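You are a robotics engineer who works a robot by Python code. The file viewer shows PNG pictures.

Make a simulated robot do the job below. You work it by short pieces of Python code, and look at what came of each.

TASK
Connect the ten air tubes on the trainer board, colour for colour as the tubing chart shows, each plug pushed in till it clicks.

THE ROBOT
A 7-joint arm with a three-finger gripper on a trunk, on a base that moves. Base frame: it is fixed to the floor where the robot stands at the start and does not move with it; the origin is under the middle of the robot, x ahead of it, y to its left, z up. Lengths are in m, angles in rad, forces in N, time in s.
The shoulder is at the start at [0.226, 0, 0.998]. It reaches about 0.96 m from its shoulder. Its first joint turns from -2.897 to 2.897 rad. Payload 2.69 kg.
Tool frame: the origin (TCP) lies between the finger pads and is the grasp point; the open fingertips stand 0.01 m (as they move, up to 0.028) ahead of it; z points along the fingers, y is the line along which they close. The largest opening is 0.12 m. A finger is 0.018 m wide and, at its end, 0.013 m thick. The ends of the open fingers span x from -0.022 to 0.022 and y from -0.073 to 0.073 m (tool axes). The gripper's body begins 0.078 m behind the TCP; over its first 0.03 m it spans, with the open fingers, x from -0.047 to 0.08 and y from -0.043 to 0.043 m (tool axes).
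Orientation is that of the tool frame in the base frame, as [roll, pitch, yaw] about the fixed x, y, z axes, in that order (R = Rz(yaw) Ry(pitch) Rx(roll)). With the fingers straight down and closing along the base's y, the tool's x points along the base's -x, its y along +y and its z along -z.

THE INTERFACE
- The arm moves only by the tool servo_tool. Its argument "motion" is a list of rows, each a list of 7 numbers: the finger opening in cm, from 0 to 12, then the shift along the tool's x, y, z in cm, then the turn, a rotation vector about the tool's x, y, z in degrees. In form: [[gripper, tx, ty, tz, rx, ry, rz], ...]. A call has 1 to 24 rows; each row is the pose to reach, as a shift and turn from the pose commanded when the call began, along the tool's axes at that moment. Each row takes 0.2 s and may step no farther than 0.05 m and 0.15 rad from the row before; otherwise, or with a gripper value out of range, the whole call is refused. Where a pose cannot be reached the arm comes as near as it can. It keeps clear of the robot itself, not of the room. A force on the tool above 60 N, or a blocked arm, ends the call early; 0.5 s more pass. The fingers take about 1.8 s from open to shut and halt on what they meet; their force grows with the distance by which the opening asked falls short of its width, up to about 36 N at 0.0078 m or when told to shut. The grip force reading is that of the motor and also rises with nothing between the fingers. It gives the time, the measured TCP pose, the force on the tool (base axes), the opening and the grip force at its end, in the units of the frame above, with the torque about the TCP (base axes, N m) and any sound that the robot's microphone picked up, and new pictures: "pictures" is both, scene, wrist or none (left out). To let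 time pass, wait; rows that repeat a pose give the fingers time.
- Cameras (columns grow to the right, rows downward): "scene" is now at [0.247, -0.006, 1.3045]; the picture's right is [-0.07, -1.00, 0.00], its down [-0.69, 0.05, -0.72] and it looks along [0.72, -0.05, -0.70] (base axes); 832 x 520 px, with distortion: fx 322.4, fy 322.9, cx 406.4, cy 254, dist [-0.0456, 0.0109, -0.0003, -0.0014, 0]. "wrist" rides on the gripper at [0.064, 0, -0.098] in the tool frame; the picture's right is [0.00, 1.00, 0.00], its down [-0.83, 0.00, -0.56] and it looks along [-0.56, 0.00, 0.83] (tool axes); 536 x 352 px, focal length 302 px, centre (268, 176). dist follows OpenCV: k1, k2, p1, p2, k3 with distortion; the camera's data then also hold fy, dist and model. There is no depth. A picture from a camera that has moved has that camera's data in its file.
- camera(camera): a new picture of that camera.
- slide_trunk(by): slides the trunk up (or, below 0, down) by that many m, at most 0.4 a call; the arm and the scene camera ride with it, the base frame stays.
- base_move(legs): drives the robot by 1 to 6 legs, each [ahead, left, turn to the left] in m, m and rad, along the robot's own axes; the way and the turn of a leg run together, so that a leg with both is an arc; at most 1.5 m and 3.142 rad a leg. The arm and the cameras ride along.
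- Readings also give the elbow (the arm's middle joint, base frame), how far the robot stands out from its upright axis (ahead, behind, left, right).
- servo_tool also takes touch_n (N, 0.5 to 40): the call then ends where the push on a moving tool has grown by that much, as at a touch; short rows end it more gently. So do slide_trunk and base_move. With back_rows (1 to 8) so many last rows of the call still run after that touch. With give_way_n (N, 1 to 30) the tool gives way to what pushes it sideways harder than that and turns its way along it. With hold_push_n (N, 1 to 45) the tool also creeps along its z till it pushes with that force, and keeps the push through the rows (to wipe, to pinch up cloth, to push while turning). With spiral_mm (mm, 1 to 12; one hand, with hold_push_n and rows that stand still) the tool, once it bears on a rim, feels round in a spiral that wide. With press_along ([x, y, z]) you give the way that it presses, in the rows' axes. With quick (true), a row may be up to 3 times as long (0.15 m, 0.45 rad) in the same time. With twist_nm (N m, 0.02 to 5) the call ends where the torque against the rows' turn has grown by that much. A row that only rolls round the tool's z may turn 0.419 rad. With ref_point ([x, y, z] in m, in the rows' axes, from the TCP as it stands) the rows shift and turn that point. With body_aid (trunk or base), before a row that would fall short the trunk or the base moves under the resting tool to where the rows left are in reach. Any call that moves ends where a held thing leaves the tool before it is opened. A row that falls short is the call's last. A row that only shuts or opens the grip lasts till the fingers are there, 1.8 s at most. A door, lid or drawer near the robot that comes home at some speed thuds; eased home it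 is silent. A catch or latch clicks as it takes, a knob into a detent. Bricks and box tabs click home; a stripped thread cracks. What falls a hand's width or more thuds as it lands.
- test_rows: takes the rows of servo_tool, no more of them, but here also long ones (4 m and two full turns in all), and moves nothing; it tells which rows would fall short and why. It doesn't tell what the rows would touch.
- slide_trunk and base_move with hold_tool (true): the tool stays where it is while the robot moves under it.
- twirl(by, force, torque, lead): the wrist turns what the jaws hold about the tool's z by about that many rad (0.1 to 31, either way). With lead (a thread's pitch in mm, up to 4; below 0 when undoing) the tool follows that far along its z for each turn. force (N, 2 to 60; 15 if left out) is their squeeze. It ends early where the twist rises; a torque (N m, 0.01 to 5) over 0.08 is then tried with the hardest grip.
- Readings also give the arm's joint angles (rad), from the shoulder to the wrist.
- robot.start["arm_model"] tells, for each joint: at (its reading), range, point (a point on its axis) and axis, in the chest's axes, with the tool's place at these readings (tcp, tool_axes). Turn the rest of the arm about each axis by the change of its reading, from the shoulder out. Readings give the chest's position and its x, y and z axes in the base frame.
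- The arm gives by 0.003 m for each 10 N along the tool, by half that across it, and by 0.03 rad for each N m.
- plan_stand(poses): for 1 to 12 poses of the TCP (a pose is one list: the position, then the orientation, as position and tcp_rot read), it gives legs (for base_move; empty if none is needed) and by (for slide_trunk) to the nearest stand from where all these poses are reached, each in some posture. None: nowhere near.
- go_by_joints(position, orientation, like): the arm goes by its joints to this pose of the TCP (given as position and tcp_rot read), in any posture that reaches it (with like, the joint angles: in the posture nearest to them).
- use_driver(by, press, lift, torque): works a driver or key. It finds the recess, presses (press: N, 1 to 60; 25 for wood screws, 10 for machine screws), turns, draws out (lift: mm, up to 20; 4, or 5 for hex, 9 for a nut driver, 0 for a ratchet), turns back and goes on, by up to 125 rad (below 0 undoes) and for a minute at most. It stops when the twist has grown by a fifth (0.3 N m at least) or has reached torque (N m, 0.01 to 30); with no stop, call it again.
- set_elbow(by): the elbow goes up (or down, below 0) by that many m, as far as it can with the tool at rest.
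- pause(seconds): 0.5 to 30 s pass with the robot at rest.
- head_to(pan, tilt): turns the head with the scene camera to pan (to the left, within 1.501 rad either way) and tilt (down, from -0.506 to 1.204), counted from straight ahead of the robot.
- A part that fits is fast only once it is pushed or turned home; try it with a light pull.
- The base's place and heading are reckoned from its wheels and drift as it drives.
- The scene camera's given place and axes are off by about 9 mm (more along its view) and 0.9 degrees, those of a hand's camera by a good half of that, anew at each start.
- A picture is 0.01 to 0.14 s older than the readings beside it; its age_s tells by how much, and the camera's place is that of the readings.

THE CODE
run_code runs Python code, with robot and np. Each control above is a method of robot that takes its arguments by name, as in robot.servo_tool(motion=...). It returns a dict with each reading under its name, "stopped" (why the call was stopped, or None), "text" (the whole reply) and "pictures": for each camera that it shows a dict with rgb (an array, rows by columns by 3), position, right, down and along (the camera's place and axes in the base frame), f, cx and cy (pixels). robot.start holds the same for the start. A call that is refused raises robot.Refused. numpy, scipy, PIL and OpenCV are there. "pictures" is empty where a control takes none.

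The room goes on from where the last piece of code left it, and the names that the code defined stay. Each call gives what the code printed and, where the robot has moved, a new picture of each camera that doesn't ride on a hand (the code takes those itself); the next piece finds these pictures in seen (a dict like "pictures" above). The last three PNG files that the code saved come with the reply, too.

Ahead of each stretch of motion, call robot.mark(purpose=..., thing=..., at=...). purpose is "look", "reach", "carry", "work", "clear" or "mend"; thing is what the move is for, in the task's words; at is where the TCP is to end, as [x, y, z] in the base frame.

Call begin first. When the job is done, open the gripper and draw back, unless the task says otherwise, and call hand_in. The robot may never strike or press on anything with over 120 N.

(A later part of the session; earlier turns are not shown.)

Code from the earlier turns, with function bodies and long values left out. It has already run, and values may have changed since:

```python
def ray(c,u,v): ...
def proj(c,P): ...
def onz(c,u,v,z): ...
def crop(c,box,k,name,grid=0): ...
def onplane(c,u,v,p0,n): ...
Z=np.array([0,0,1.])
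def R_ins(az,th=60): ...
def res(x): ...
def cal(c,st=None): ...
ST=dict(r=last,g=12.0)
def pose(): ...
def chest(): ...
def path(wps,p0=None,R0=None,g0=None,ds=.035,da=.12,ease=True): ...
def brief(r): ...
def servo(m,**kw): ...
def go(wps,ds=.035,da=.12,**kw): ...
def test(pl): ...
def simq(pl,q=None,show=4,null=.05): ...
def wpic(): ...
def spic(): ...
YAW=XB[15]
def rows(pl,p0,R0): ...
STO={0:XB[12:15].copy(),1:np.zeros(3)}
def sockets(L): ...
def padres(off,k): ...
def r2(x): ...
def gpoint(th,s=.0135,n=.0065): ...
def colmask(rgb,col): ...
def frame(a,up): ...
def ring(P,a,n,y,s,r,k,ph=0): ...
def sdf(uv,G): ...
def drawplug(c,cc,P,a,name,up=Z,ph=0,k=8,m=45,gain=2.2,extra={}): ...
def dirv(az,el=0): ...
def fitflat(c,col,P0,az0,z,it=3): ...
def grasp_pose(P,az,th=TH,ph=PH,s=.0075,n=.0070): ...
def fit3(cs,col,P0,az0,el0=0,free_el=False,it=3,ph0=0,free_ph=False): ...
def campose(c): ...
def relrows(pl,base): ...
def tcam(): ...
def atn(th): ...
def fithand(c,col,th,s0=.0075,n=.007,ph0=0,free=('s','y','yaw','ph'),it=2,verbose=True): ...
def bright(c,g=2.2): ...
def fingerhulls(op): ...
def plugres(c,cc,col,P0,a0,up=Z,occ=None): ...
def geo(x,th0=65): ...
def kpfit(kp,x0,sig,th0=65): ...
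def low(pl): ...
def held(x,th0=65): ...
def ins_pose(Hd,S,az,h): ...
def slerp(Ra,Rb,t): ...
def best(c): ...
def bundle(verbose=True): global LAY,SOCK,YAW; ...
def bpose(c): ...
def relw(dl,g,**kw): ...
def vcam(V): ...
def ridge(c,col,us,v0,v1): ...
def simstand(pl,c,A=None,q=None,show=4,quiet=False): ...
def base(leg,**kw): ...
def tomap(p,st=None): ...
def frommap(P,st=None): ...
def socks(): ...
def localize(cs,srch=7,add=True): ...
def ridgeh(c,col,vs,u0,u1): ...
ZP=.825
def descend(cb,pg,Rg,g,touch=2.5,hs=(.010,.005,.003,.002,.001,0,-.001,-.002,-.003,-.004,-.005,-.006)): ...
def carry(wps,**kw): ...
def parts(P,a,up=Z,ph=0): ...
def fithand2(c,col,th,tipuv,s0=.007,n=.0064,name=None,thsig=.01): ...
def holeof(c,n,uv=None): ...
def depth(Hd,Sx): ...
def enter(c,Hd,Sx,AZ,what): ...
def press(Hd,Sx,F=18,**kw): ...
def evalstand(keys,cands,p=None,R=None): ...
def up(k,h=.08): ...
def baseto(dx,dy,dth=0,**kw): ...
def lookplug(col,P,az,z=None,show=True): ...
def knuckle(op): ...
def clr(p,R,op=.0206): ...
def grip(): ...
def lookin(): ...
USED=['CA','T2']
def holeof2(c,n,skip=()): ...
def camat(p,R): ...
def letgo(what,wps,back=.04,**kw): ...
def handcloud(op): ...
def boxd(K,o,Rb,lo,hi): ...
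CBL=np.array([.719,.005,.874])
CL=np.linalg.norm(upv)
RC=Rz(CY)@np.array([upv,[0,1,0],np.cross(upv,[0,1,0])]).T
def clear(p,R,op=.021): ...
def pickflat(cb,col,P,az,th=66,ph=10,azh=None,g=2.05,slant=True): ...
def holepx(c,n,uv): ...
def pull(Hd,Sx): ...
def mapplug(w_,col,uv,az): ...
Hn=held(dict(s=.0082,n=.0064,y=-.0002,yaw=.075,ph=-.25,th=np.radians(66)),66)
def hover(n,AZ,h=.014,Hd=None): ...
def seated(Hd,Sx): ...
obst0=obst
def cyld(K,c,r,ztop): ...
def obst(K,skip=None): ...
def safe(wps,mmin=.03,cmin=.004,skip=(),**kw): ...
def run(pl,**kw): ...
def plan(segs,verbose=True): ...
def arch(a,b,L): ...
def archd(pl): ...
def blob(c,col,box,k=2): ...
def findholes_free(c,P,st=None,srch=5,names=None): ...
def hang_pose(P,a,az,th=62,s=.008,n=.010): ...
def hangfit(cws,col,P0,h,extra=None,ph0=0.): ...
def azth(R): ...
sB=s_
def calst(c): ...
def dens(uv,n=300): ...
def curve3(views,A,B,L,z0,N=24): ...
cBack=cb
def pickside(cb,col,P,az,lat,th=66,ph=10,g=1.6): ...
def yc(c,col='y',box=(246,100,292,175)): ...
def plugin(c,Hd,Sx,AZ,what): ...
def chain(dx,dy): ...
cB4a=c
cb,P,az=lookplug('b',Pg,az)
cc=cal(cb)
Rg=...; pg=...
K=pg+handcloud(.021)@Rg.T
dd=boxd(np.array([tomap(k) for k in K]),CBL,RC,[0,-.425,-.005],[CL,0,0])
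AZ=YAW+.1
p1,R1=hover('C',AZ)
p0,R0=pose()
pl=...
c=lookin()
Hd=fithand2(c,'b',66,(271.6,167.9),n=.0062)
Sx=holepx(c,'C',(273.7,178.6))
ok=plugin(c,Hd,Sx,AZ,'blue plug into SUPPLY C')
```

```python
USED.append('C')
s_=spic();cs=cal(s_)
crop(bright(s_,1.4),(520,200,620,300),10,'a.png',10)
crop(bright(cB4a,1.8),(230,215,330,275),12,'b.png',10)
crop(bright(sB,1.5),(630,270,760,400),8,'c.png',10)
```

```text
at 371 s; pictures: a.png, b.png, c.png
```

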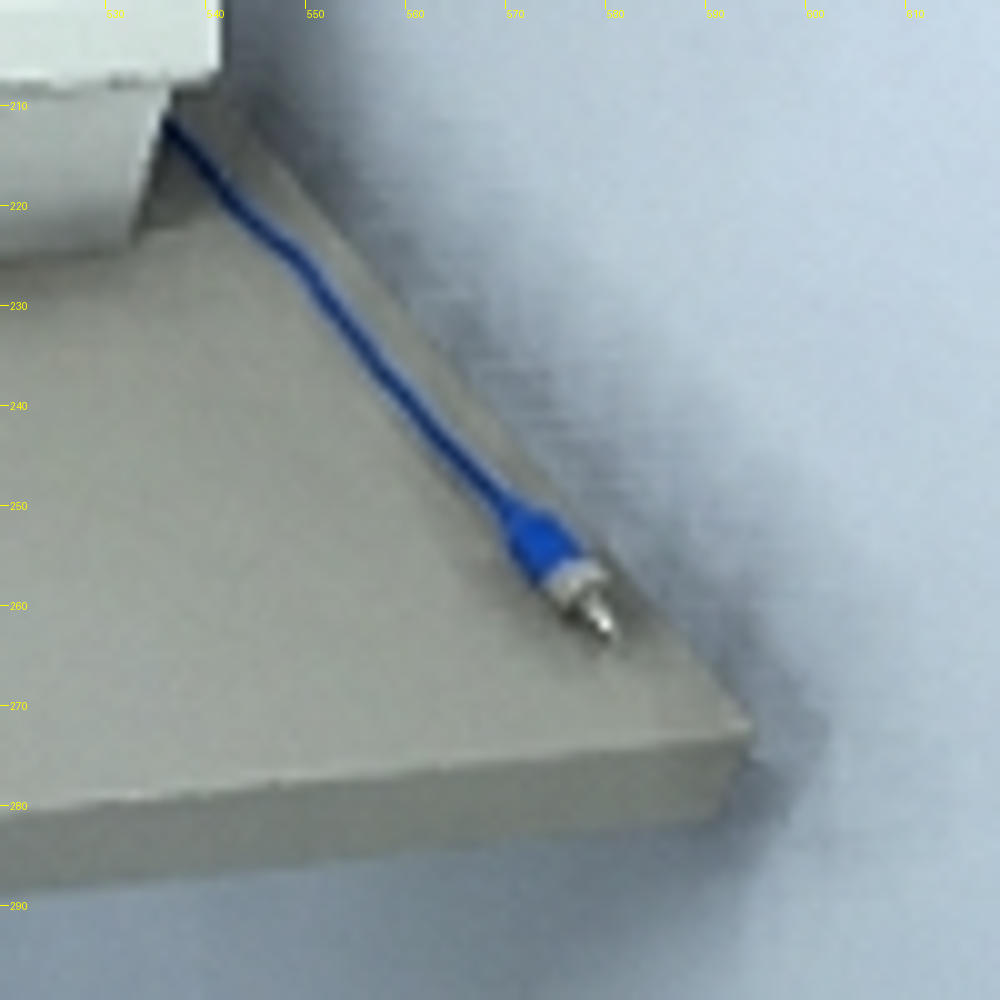

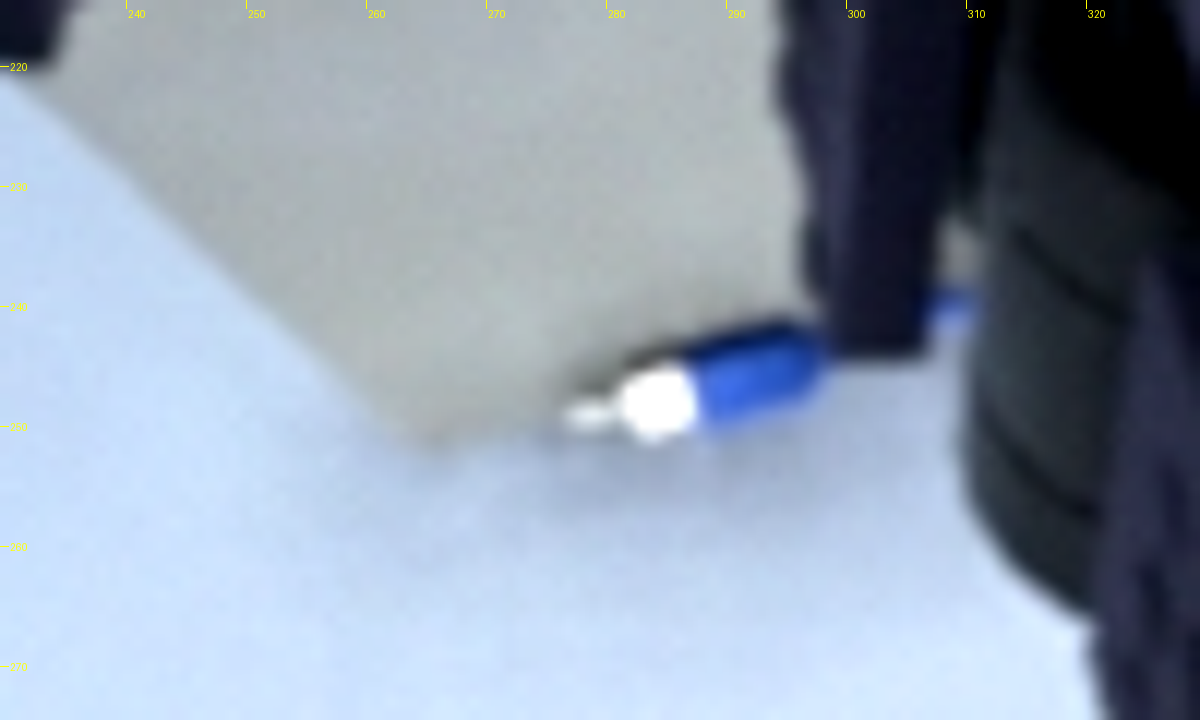

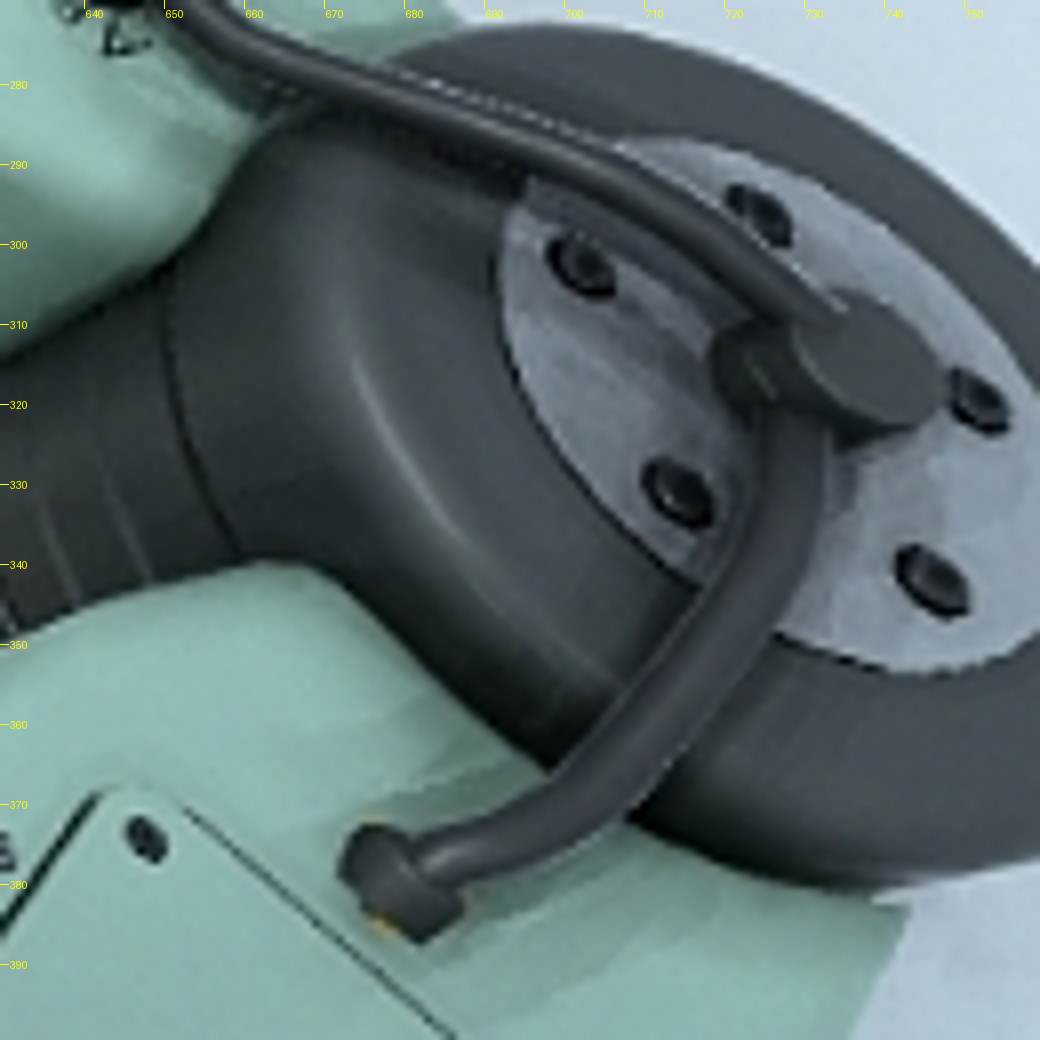

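```python
cm=calst(s_)
for nm,uv,z in [('rear',(571.3,251.8),ZP),('tip',(580.7,263),ZP),('tube',(563,243),.821),('tube',(549,225.5),.821),('tube',(537,212),.821),('edge',(595,272),.819),('edge',(572,246.5),.819),('edge',(550,219.5),.819),('chart lr',(541,207),.874),('foot',(533,224),.819)]:
    X=onz(cm,*uv,z);print(nm,X.round(4),((X-[.489,-.452,0])@dirv(YAW+np.pi/2)).round(4))
crop(bright(s_,1.5),(460,0,600,100),8,'a.png',10);crop(bright(s_,1.5),(450,290,600,520),4,'b.png',10);crop(bright(sB,1.5),(590,0,700,130),8,'c.png',10)
```

```text
rear [ 0.5563 -0.4303  0.825 ] 0.0278
tip [ 0.516  -0.4271  0.825 ] 0.0273
tube [ 0.595  -0.4351  0.821 ] 0.0267
tube [ 0.6701 -0.4431  0.821 ] 0.0258
tube [ 0.7365 -0.4468  0.821 ] 0.0283
edge [ 0.4873 -0.4461  0.819 ] 0.0057
edge [ 0.5797 -0.4509  0.819 ] 0.0096
edge [ 0.6972 -0.4639  0.819 ] 0.0076
chart lr [ 0.6837 -0.4119  0.874 ] 0.0581
foot [ 0.6886 -0.4069  0.819 ] 0.0636
at 371 s; pictures: a.png, b.png, c.png
```

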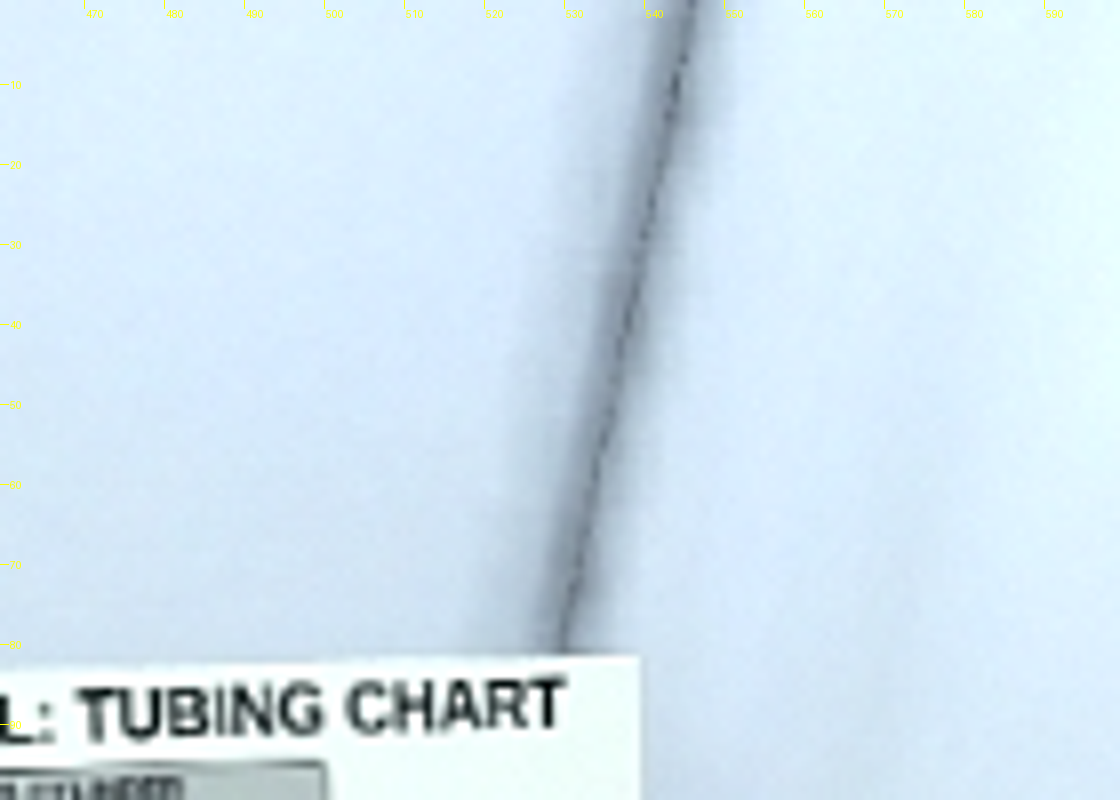

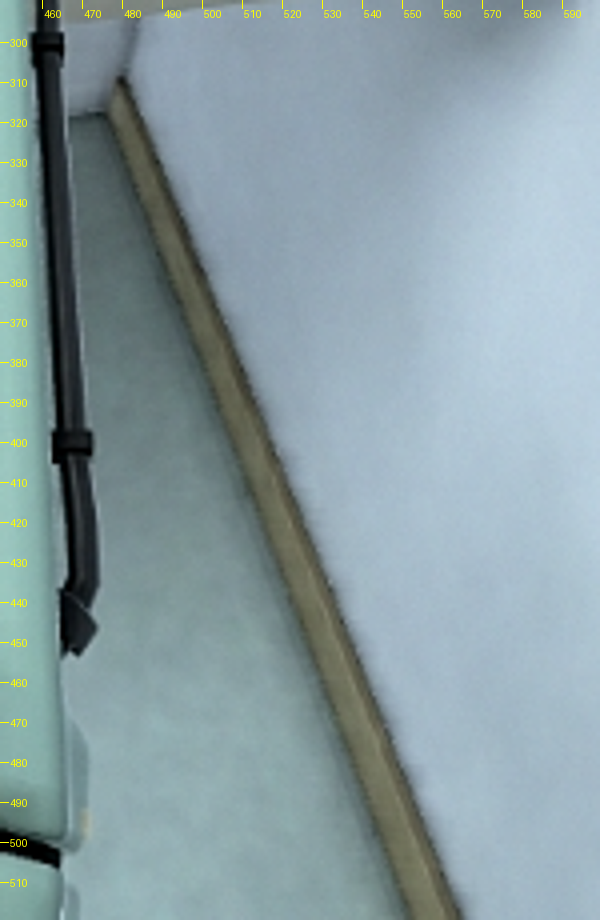

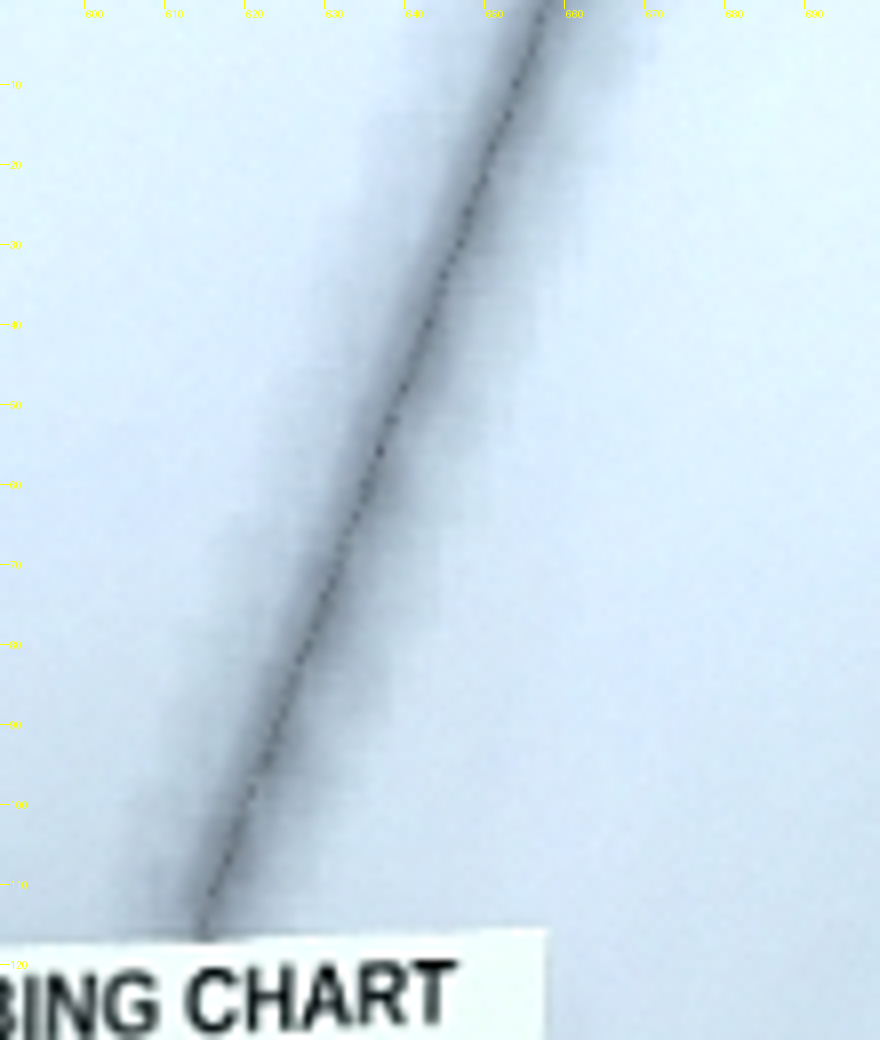

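```python
cmB=calst(sB);nW=dirv(YAW+np.pi/2)
L=[(cm,546.3,0),(cm,537.6,40),(cm,529.5,80),(cmB,657.5,0),(cmB,637,55.5),(cmB,614.5,116),(cm,482.5,300)]
A_=[];b_=[]
for cc_,u,v in L:
    o,d=ray(cc_,u,v);n2=np.array([-d[1],d[0]]);n2/=np.linalg.norm(n2);A_.append(n2);b_.append(n2@o[:2])
    X=onplane(cc_,u,v,np.array([1.096,.247,0]),dirv(YAW));print(X.round(3),((X-[.489,-.452,0])@nW).round(4))
X=np.r_[np.linalg.lstsq(np.array(A_),np.array(b_),rcond=None)[0],0];print('corner',X,(X-[.489,-.452,0])@nW,(X-[1.096,.247,0])@dirv(YAW))
for uv in [(476,318),(505,400),(550,519)]: X=onz(cm,*uv,0);print('skirt',X.round(3),((X-[.489,-.452,0])@nW).round(4))
cbk=calst(cBack);X=onz(cbk,295,293,.819);print(X,(X-[.489,-.452,0])@nW)
```

```text
[ 1.024 -0.519  1.289] -0.0171
[ 1.024 -0.518  1.198] -0.0156
[ 1.024 -0.518  1.096] -0.0159
[ 1.024 -0.518  1.301] -0.0162
[ 1.024 -0.519  1.202] -0.0171
[ 1.024 -0.52   1.072] -0.0178
[ 1.024 -0.518  0.126] -0.0161
corner [ 1.0218 -0.517   0.    ] -0.014925417824495562 -0.002476074618259085
skirt [ 1.019 -0.501  0.   ] 0.0009
skirt [ 0.59  -0.453  0.   ] 0.0086
skirt [ 0.189 -0.419  0.   ] 0.0049
[ 1.0227 -0.5107  0.819 ] -0.008512608650386076
at 371 s; pictures: none, as the robot has not moved
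```

```python
_o0=obst0
def obst0(K):
    o=_o0(K);o['side']=o['side']+.014;return o
p,R=pose();hh=R[:,2]*[1,1,0];hh/=np.linalg.norm(hh)
PB4=frommap([.5545,-.430,ZP]);azB4=np.pi+YAW-STO[ST['stand']][2]+.01
ST['skip']=('C','R1','D')
def chain(dx,dy,th,AZ):
    print('== base',dx,dy,th,AZ)
    pg,Rg=grasp_pose(PB4,azB4,th,12,s=.008,n=.0068);Rv=R_ins(0,35)
    p1,R1=hover('R1',AZ);pT,RT=grasp_pose(np.array([.61,-.03,ZP]),-1.65,66,10,s=.008,n=.0068);pD,RD=hover('D',YAW)
    plan([('arm',[(p-hh*.04+Z*.022,R),((.56,.27,.99),slerp(R,Rv,.5)),((.55,.14,1.0),Rv)]),('base',dx,dy),('arm',[((.57,-.18,.99),slerp(Rv,Rg,.5)),((.555,-.37,.95),Rg),(pg+Z*.04,Rg),(pg,Rg)]),
       ('arm',[(pg+Z*.05,Rg),((.51,-.40,1.02),slerp(Rg,R1,.15)),((.50,-.36,1.09),slerp(Rg,R1,.3)),((.54,-.15,1.05),slerp(Rg,R1,.5)),((.57,.08,.98),slerp(Rg,R1,.8)),(p1+[-.015,-.02,.02],R1),(p1,R1),(p1-Z*.024,R1)]),
       ('arm',[(p1+[-.04,0,0],R1),((.57,.13,.97),slerp(R1,RT,.5)),(pT+Z*.07,RT),(pT,RT)]),
       ('arm',[(pT+Z*.05,RT),((.58,.1,1.0),slerp(RT,RD,.5)),((.58,.25,1.0),RD),(pD,RD),(pD-Z*.024,RD)])])
chain(.08,-.08,70,-.25);chain(.05,-.12,70,-.2);chain(.10,-.10,72,-.3)
```

```text
== base 0.08 -0.08 70 -0.25
  arm m 0.25 j 5 E 0.0 q [ 0.92  1.8  -1.13  2.09 -1.71  1.57  1.13] elb [ 0.26 -0.17  1.09] zmin 1.06 hand {'blocks': 0.013} arm {}
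  base m 0.36 j 2 E 0 q [ 0.92  1.8  -1.13  2.09 -1.71  1.57  1.13] elb [ 0.34 -0.25  1.09] zmin 1.09 hand {} arm {}
  arm m 0.0 j 6 E 0.0 q [ 1.13  1.82 -1.78  1.05 -1.49  1.85 -0.09] elb [ 0.28 -0.29  1.08] zmin 1.08 hand {'side': 0.018, 'table': -0.001} arm {'side': 0.047}
  arm m 0.04 j 2 E 0.0 q [ 0.23  1.96 -1.76  2.23 -2.34  1.83  2.21] elb [ 0.45 -0.05  1.12] zmin 1.09 hand {'side': 0.018, 'blocks': 0.009, 'sock': 0.018, 'table': 0.018} arm {'side': 0.048}
  arm m 0.11 j 6 E 0.0 q [ 0.82  1.89 -1.6   1.96 -1.61  1.74 -0.42] elb [ 0.36 -0.22  1.11] zmin 1.11 hand {'table': 0.001} arm {}
  arm m 0.19 j 2 E 0.0 q [ 0.16  1.88 -1.72  2.16 -2.45  1.77  2.08] elb [ 0.47 -0.02  1.1 ] zmin 1.1 hand {'blocks': 0.009} arm {}
== base 0.05 -0.12 70 -0.2
  arm m 0.25 j 5 E 0.0 q [ 0.92  1.8  -1.13  2.09 -1.71  1.57  1.13] elb [ 0.26 -0.17  1.09] zmin 1.06 hand {'blocks': 0.013} arm {}
  base m 0.36 j 2 E 0 q [ 0.92  1.8  -1.13  2.09 -1.71  1.57  1.13] elb [ 0.31 -0.29  1.09] zmin 1.09 hand {} arm {}
  arm m 0.0 j 6 E 0.0002 q [ 1.06  1.83 -1.8   1.05 -1.44  1.85 -0.01] elb [ 0.27 -0.32  1.08] zmin 1.08 hand {'side': 0.018, 'table': -0.001} arm {'side': 0.042}
  arm m 0.03 j 2 E 0.0 q [ 0.17  1.92 -1.76  2.1  -2.39  1.76  2.12] elb [ 0.43 -0.06  1.11] zmin 1.09 hand {'side': 0.018, 'blocks': 0.009, 'sock': 0.017, 'table': 0.018} arm {'side': 0.043}
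  arm m 0.17 j 2 E 0.0 q [ 0.68  1.89 -1.63  1.83 -1.61  1.75 -0.41] elb [ 0.37 -0.23  1.1 ] zmin 1.1 hand {'table': 0.001} arm {}
  arm m 0.19 j 2 E 0.0 q [ 0.06  1.85 -1.74  1.98 -2.47  1.72  2.01] elb [ 0.44 -0.03  1.09] zmin 1.09 hand {'blocks': 0.009} arm {}
== base 0.1 -0.1 72 -0.3
  arm m 0.25 j 5 E 0.0 q [ 0.92  1.8  -1.13  2.09 -1.71  1.57  1.13] elb [ 0.26 -0.17  1.09] zmin 1.06 hand {'blocks': 0.013} arm {}
  base m 0.36 j 2 E 0 q [ 0.92  1.8  -1.13  2.09 -1.71  1.57  1.13] elb [ 0.36 -0.27  1.09] zmin 1.09 hand {} arm {}
  arm m 0.02 j 6 E 0.0 q [ 1.25  1.84 -1.73  1.26 -1.47  1.82  0.02] elb [ 0.26 -0.33  1.08] zmin 1.08 hand {'side': 0.018, 'table': -0.002} arm {'side': 0.041}
  arm m 0.03 j 2 E 0.0 q [ 0.11  2.   -1.79  2.19 -2.24  1.89  2.3 ] elb [ 0.47 -0.03  1.14] zmin 1.09 hand {'side': 0.018, 'blocks': 0.009, 'sock': 0.019, 'table': 0.018} arm {'side': 0.041}
  arm m 0.05 j 6 E 0.0 q [ 0.81  1.9  -1.59  2.02 -1.59  1.75 -0.34] elb [ 0.39 -0.24  1.11] zmin 1.11 hand {'table': 0.001} arm {}
  arm m 0.15 j 2 E 0.0 q [ 0.08  1.91 -1.74  2.15 -2.4   1.8   2.13] elb [ 0.49 -0.02  1.11] zmin 1.11 hand {'blocks': 0.009} arm {}
at 371 s; pictures: none, as the robot has not moved
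```

```python
pg,Rg=grasp_pose(PB4,azB4,70,10,s=.008,n=.0062);Rv=R_ins(0,35)
pl=letgo('blue plug in SUPPLY C',[((.55,.27,.985),slerp(R,Rv,.5),2.2),((.55,.12,1.0),Rv,2.05)],skip=['C'])
robot.mark(purpose='reach',thing='third blue tube (SUPPLY D - RIGHT 1)',at=pg.tolist())
run(pl);sA=spic()
r=baseto(.08,-.08)
s_=spic();c=wpic();localize([s_,c])
crop(bright(s_,1.3),(20,130,330,360),4,'a.png',20)
```

```text
rows 11 margin 0.25 err 0.0 elb [ 0.25 -0.18  1.06] [ 0.38 -0.02  1.1 ] q [ 0.97  1.79 -1.12  2.09 -1.7   1.56  1.09] 
   hand {'blocks': 0.0131, 'sock': 0.0217, 'plugs': 0.0215} arm {}
t 371.7 p [0.6178, 0.3483, 0.9022] F [-0.7, 0.0, 0.0] M [0.0, 0.02, 0.04] open 0.0231 0.2 q [0.36, 1.74, -1.67, 2.07, -2.65, 1.51, 1.81] elbow [0.3818, -0.0158, 1.0479] stop None
   >> joints allow a turn about the tool's z of: [1.396, -5.061]
t 374.4 p [0.5482, 0.1195, 0.9987] F [0.9, -0.2, 0.0] M [-0.01, 0.03, -0.03] open 0.0214 0.1 q [0.95, 1.75, -1.1, 2.09, -1.72, 1.61, 1.08] elbow [0.254, -0.179, 1.0719] stop None
   >> joints allow a turn about the tool's z of: [1.92, -4.014]
t 375.9 p [0.63, 0.0391, 0.9995] F [0.3, -0.4, 0.0] M [0.01, -0.01, 0.01] open 0.0214 0.0 q [0.95, 1.75, -1.1, 2.09, -1.72, 1.61, 1.08] elbow [0.3355, -0.2624, 1.0723] stop None
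[-0.1015, 0.0402, -0.077] [0.0244, 0.029, 0.9929]
stand 10 [0.0001 0.0105 0.0083] n [['A', 'D', 'R1', 'R2'], ['R1']] rms 0.14 max 0.2
at 376 s; pictures: scene, a.png
```

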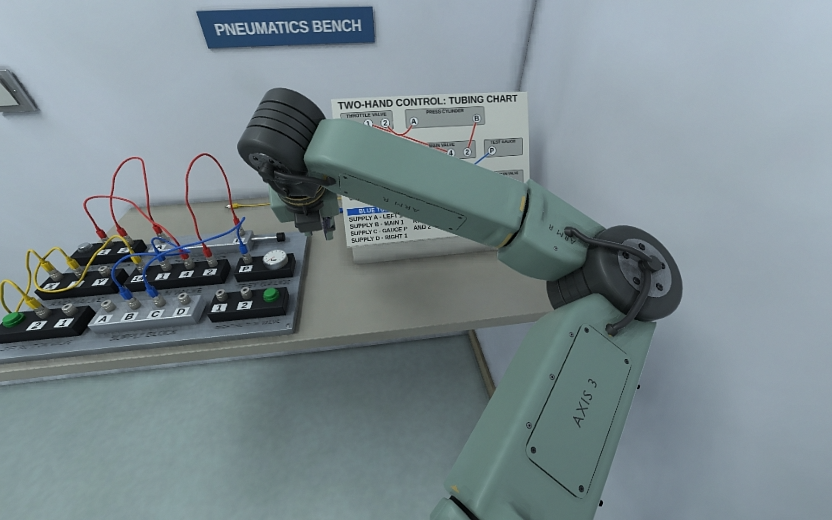

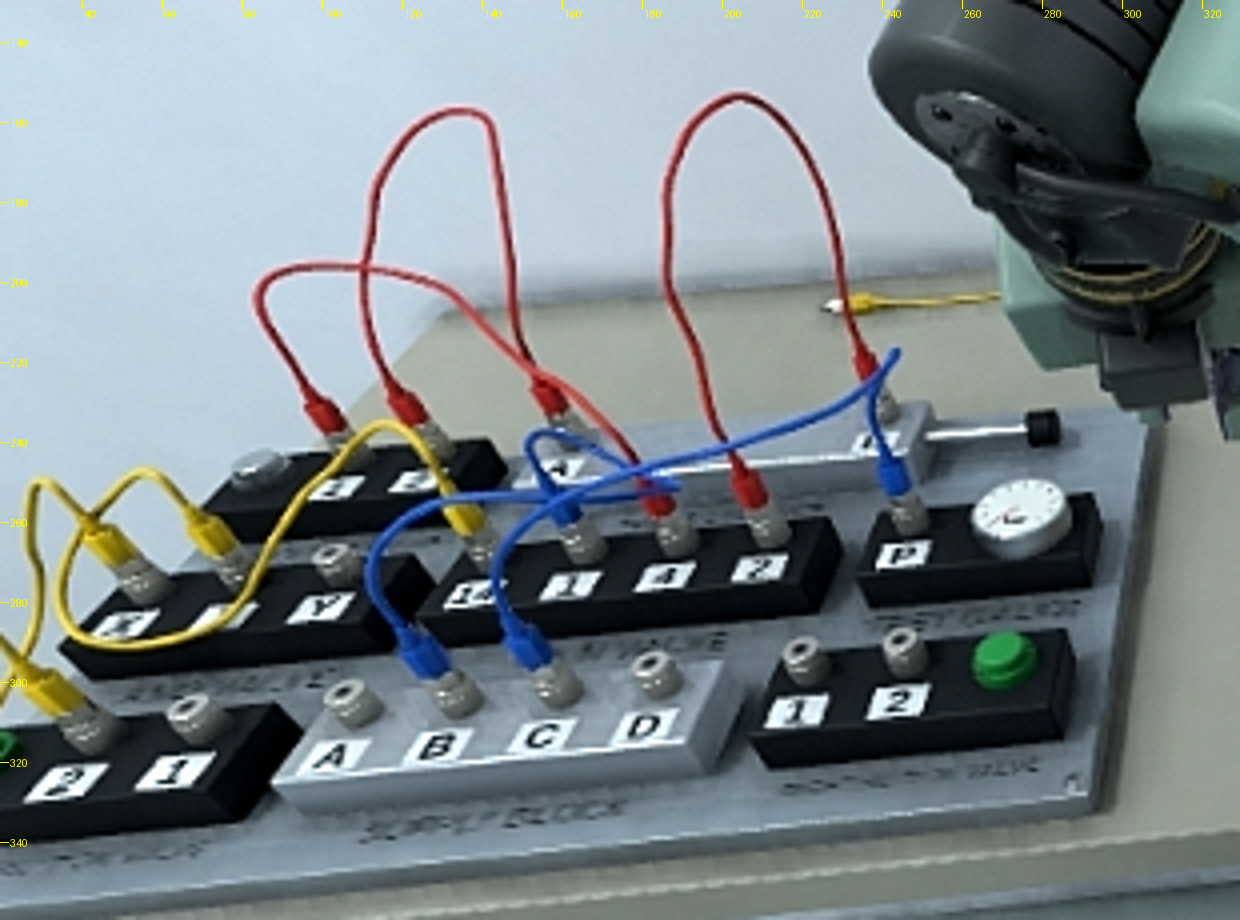

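```python
PB4=frommap([.5545,-.430,ZP]);azB4=np.pi+YAW-STO[ST['stand']][2]+.01
pg,Rg=grasp_pose(PB4,azB4,70,10,s=.008,n=.0062)
pl=safe([((.585,-.17,.99),slerp(Rv,Rg,.4),2.05),((.555,-.35,.94),slerp(Rv,Rg,.82),2.05),(pg+Z*.024+nW*.006,Rg,2.05)]);r=test(pl)
robot.mark(purpose='reach',thing='third blue tube (SUPPLY D - RIGHT 1)',at=pg.tolist())
if 'every row is in reach' in r['text']:
    run(pl);cb,P,az=lookplug('b',PB4,azB4)
```

```text
rows 17 margin 0.09 err 0.0 elb [ 0.22 -0.31  1.07] [ 0.32 -0.27  1.11] q [ 1.12  1.84 -1.73  1.01 -1.48  1.9  -0.12] 
   hand {'side': 0.0219, 'table': 0.0242} arm {'side': 0.046}
every row is in reach
t 379.7 p [0.5455, -0.4293, 0.876] F [0.5, -1.0, -0.5] M [-0.02, -0.02, 0.0] open 0.0214 0.1 q [1.13, 1.85, -1.76, 1.02, -1.45, 1.89, -0.12] elbow [0.2845, -0.2907, 1.0849] stop None
   >> joints allow a turn about the tool's z of: [3.142, -2.793]
plug [ 0.5444 -0.441   0.825 ] 3.029 e 0.093
at 380 s; pictures: scene, a.png, b.png
```

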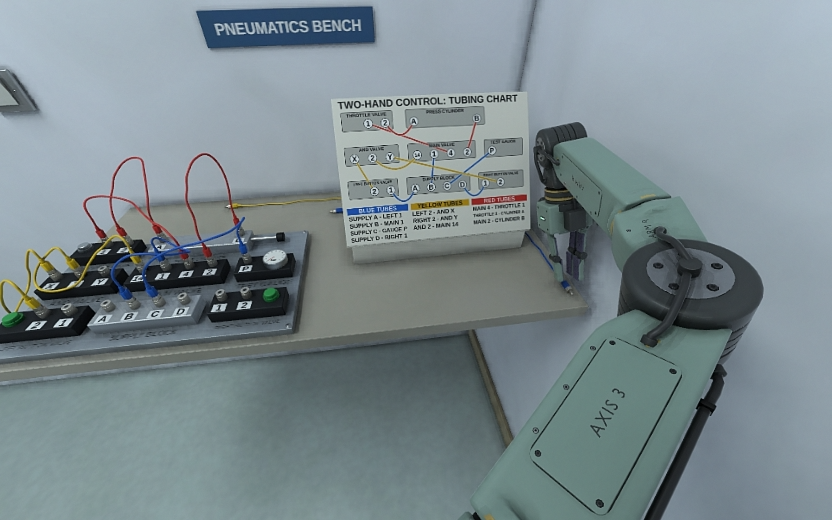

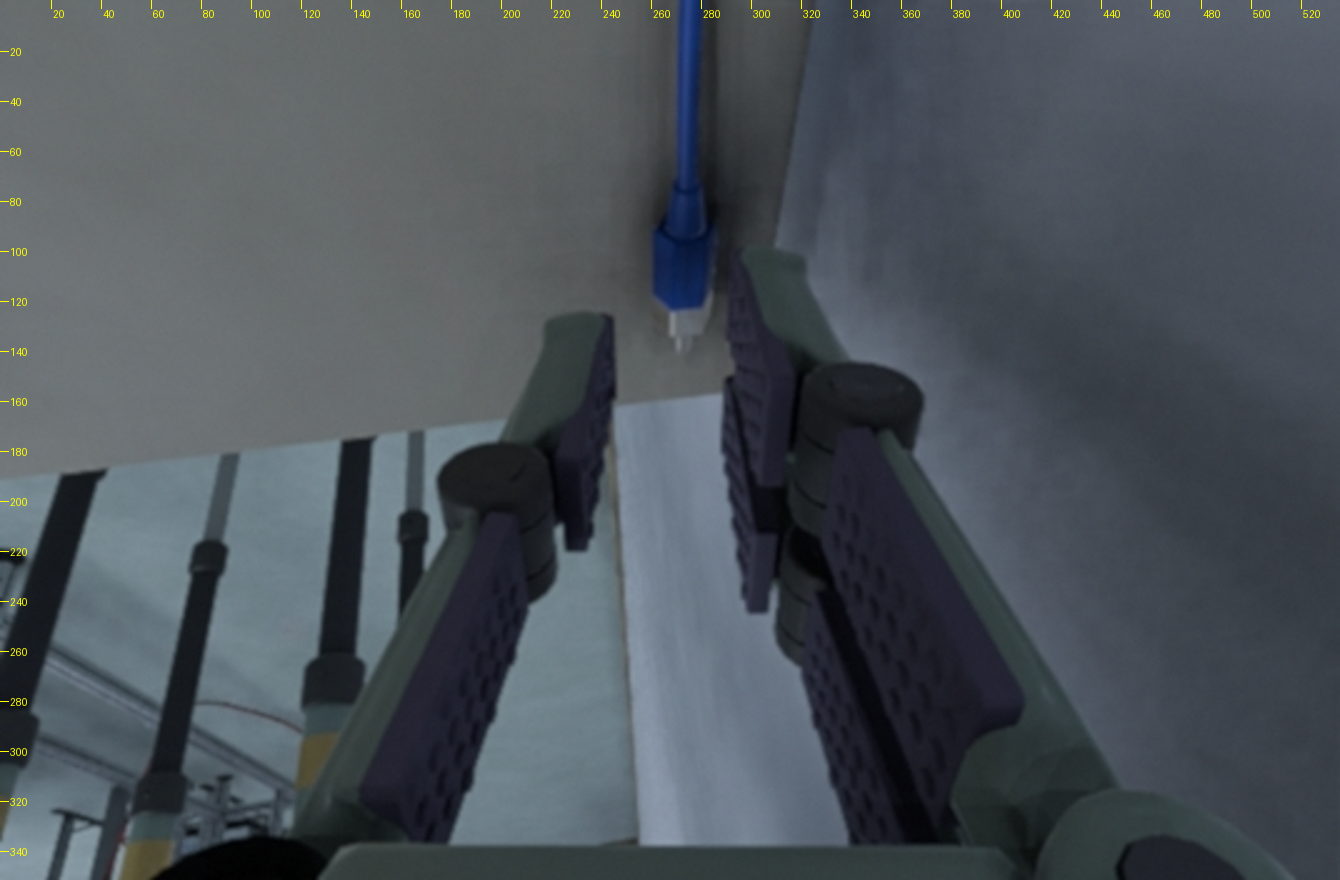

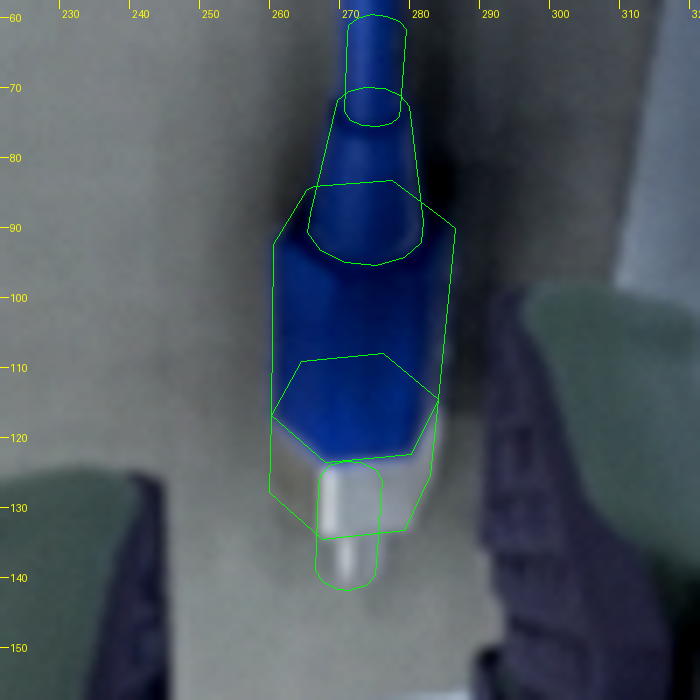

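```python
robot.mark(purpose='reach',thing='third blue tube (SUPPLY D - RIGHT 1)',at=pg.tolist())
c=pickflat(cb,'b',P,az,th=70,slant=False)
AZ=YAW-.12;Hn70=held({**Hn['x'],'th':np.radians(70),'n':.006},70);p1,R1=hover('R1',AZ,Hd=Hn70);p0,R0=pose()
wps=[(p0+[-.01,.006,.05],R0,0),((.50,-.41,1.0),slerp(R0,R1,.15),0),((.495,-.38,1.085),slerp(R0,R1,.3),0),((.555,-.18,1.05),slerp(R0,R1,.52),0),((.58,.07,.975),slerp(R0,R1,.82),0),(p1+[-.012,-.025,.018],R1,0),(p1,R1,0)]
pl=safe(wps,skip=['R1'],cmin=-.002,mmin=0);r=test(pl)
```

```text
t 382.1 p [0.5426, -0.437, 0.852] F [1.0, 0.4, 0.5] M [0.01, 0.01, 0.03] open 0.0214 0.1 q [1.13, 1.82, -1.78, 1.01, -1.46, 1.86, -0.1] elbow [0.282, -0.2933, 1.0733] stop stopped in row 8: the force on the tool changed by as much as was asked; the commanded pose now lies on the row's line, as far along as the tool got
   >> joints allow a turn about the tool's z of: [3.142, -2.793]
   >> stopped in row 8: the force on the tool changed by as much as was asked; the commanded pose now lies on the row's line, as far along as the tool got
touch dz 0.0004
{'s': 7.25, 'y': -0.681, 'yaw': 0.142, 'ph': -16.952, 'n': 6.6, 'th': 70.005, 'e': 0.114}
t 383.1 p [0.5425, -0.437, 0.8523] F [0.8, 0.1, 1.0] M [-0.05, 0.05, -0.03] open 0.0126 36.1 q [1.13, 1.82, -1.78, 1.01, -1.46, 1.86, -0.1] elbow [0.282, -0.2933, 1.0733] stop None
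   >> mean force: [0.02, 0.05, 0.66]
   >> joints allow a turn about the tool's z of: [3.142, -2.793]
rows 28 margin 0.07 err 0.0 elb [ 0.12 -0.3   1.08] [ 0.45 -0.05  1.18] q [ 0.25  1.97 -1.72  2.26 -2.4   1.85  2.17] 
   hand {'side': 0.0128, 'blocks': 0.0319, 'sock': 0.0271, 'table': 0.0177} arm {'side': 0.038}
every row is in reach
at 383 s; pictures: scene, c.png
```

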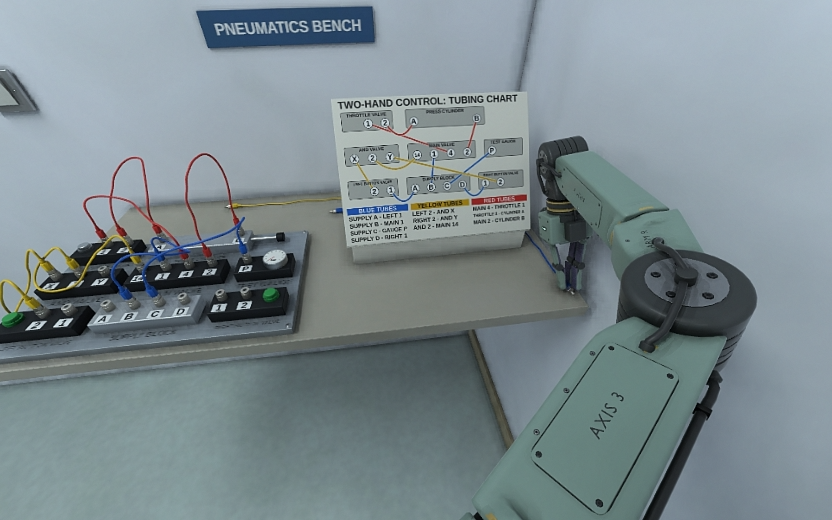

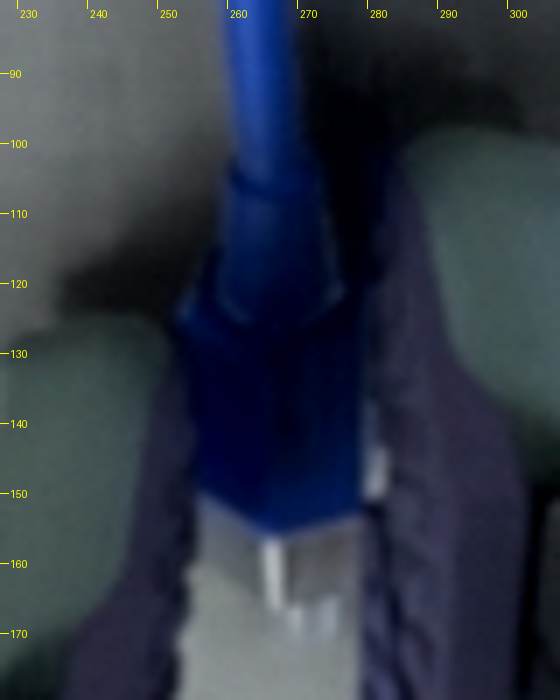

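```python
robot.mark(purpose='carry',thing='third blue tube, to RIGHT 1',at=p1.tolist())
pl=safe(wps[:3],skip=['R1'],cmin=-.002,mmin=0);run(pl)
s_=spic();c=wpic();crop(c,(0,0,536,352),2.5,'a.png',20)
```

```text
rows 10 margin 0.08 err 0.0 elb [ 0.14 -0.3   1.08] [ 0.28 -0.29  1.18] q [ 1.55  2.08 -1.27  1.38 -1.23  1.81  0.06] 
   hand {'side': 0.0126, 'table': 0.0151} arm {'side': 0.038}
t 385.5 p [0.4943, -0.3799, 1.0861] F [-0.9, -0.1, -0.3] M [0.01, 0.03, 0.02] open 0.0126 35.5 q [1.5, 1.96, -1.14, 1.38, -1.37, 1.93, 0.1] elbow [0.1553, -0.3066, 1.143] stop None
   >> joints allow a turn about the tool's z of: [0.175, -2.967]
at 386 s; pictures: scene, a.png
```

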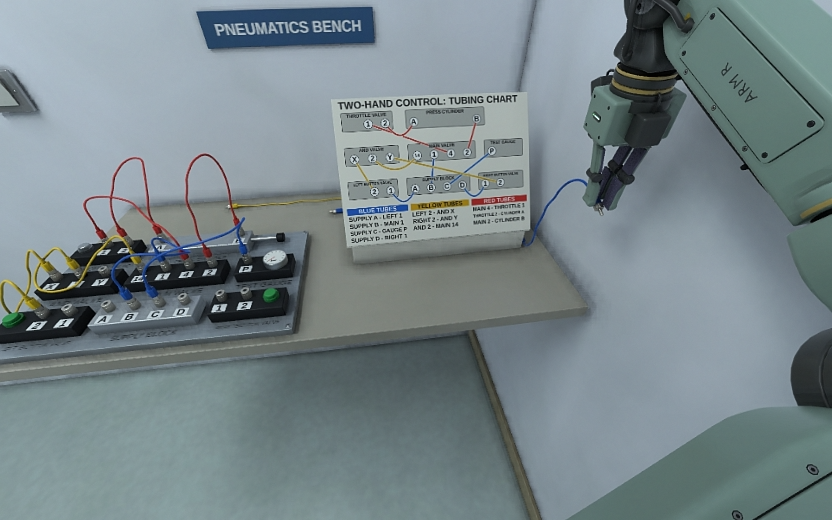

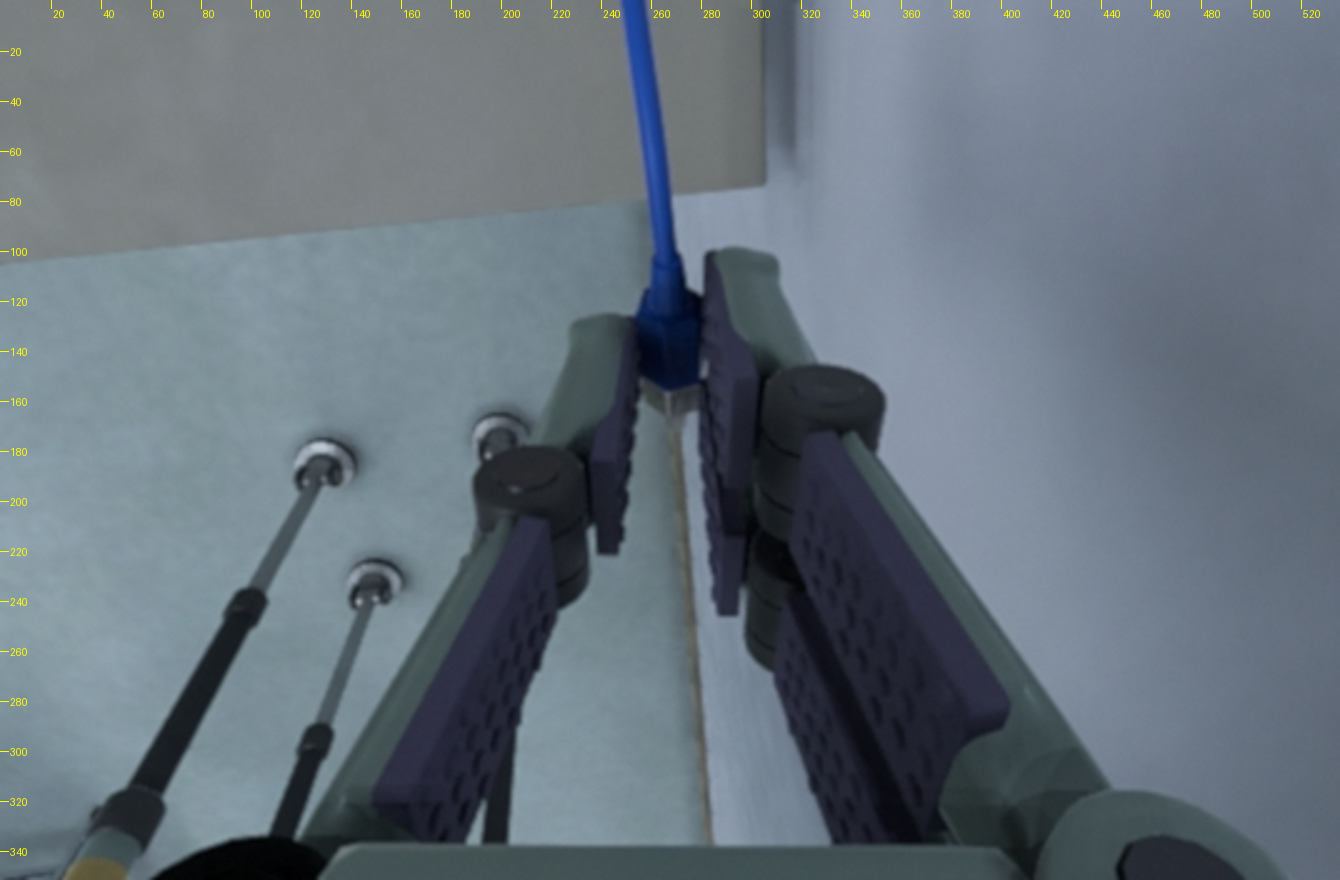

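```python
s_=spic();cs=cal(s_);crop(bright(s_,1.5),(500,165,620,275),9,'a.png',10)
print(onz(cs,527,243.5,.828),frommap([.6886,-.4069,.819]),proj(cs,frommap([.6886,-.4069,.819])))
```

```text
[ 0.68   -0.4309  0.828 ] [ 0.6821 -0.4173  0.819 ] [[520.7012 246.7174]]
at 386 s; pictures: a.png
```

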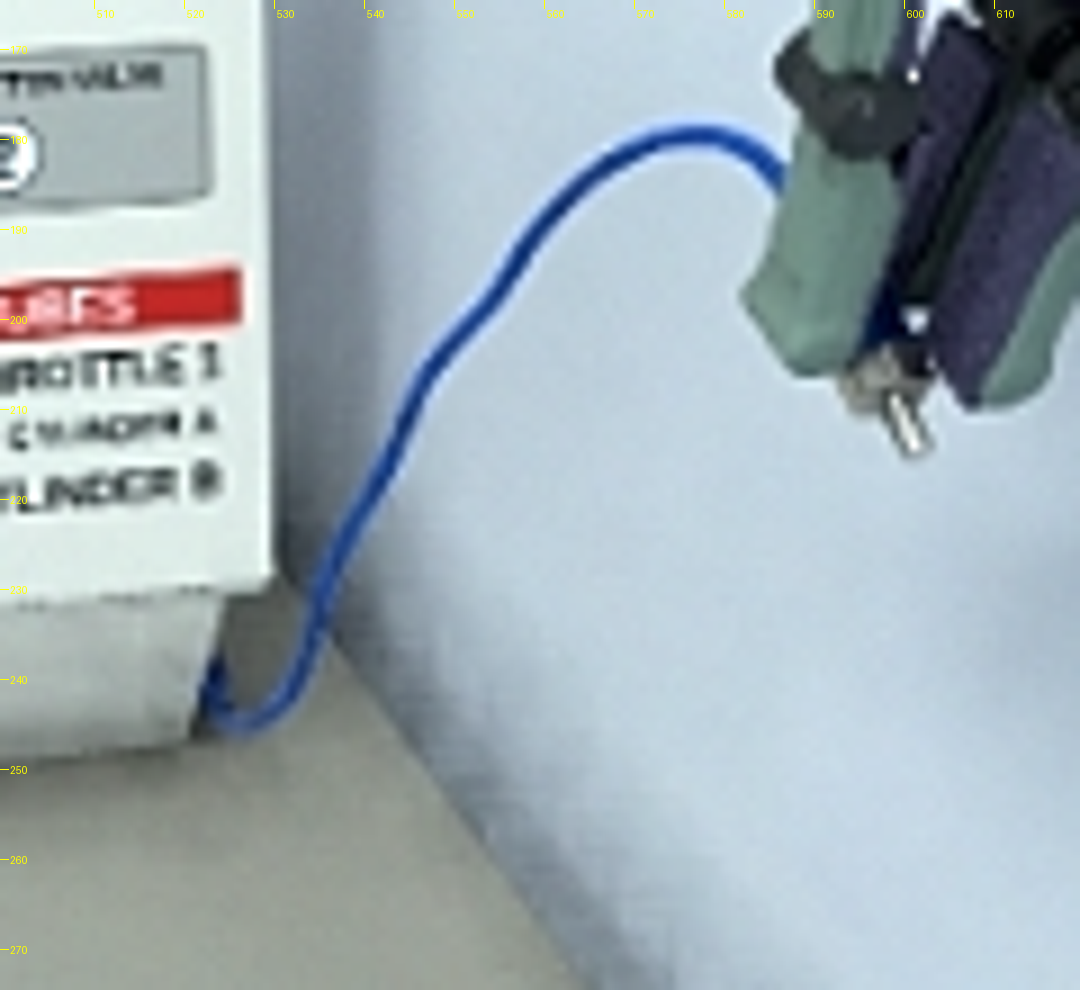

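```python
w2=[((.47,-.365,1.135),slerp(R0,R1,.45),0),((.50,-.26,1.12),slerp(R0,R1,.56),0),((.565,-.10,1.04),slerp(R0,R1,.7),0),((.585,.09,.975),slerp(R0,R1,.88),0),(p1+[-.012,-.025,.018],R1,0),(p1,R1,0)]
pl=safe(w2,skip=['R1'],mmin=0,ds=.033);r=test(pl)
robot.mark(purpose='carry',thing='third blue tube, to RIGHT 1',at=p1.tolist())
if 'every row is in reach' in r['text']:
    run(pl);c=lookin()
```

```text
rows 25 margin 0.09 err 0.0 elb [ 0.08 -0.31  1.12] [ 0.45 -0.05  1.15] q [ 0.25  1.95 -1.72  2.26 -2.42  1.86  2.16] 
   hand {'blocks': 0.0319, 'sock': 0.0271} arm {'side': 0.063}
every row is in reach
t 388.8 p [0.5657, -0.0797, 1.0302] F [0.4, -0.4, 0.3] M [0.03, 0.04, 0.03] open 0.0126 35.2 q [1.44, 1.9, -1.02, 2.32, -1.68, 1.4, 1.18] elbow [0.173, -0.3106, 1.1278] stop None
   >> joints allow a turn about the tool's z of: [1.745, -1.92]
t 391.6 p [0.6065, 0.2409, 0.9235] F [0.1, -0.6, -1.7] M [0.01, 0.02, 0.03] open 0.0126 35.7 q [0.24, 1.98, -1.75, 2.26, -2.4, 1.84, 2.19] elbow [0.4511, -0.0497, 1.1316] stop None
   >> joints allow a turn about the tool's z of: [1.047, -5.236]
at 392 s; pictures: scene, a.png, b.png
```

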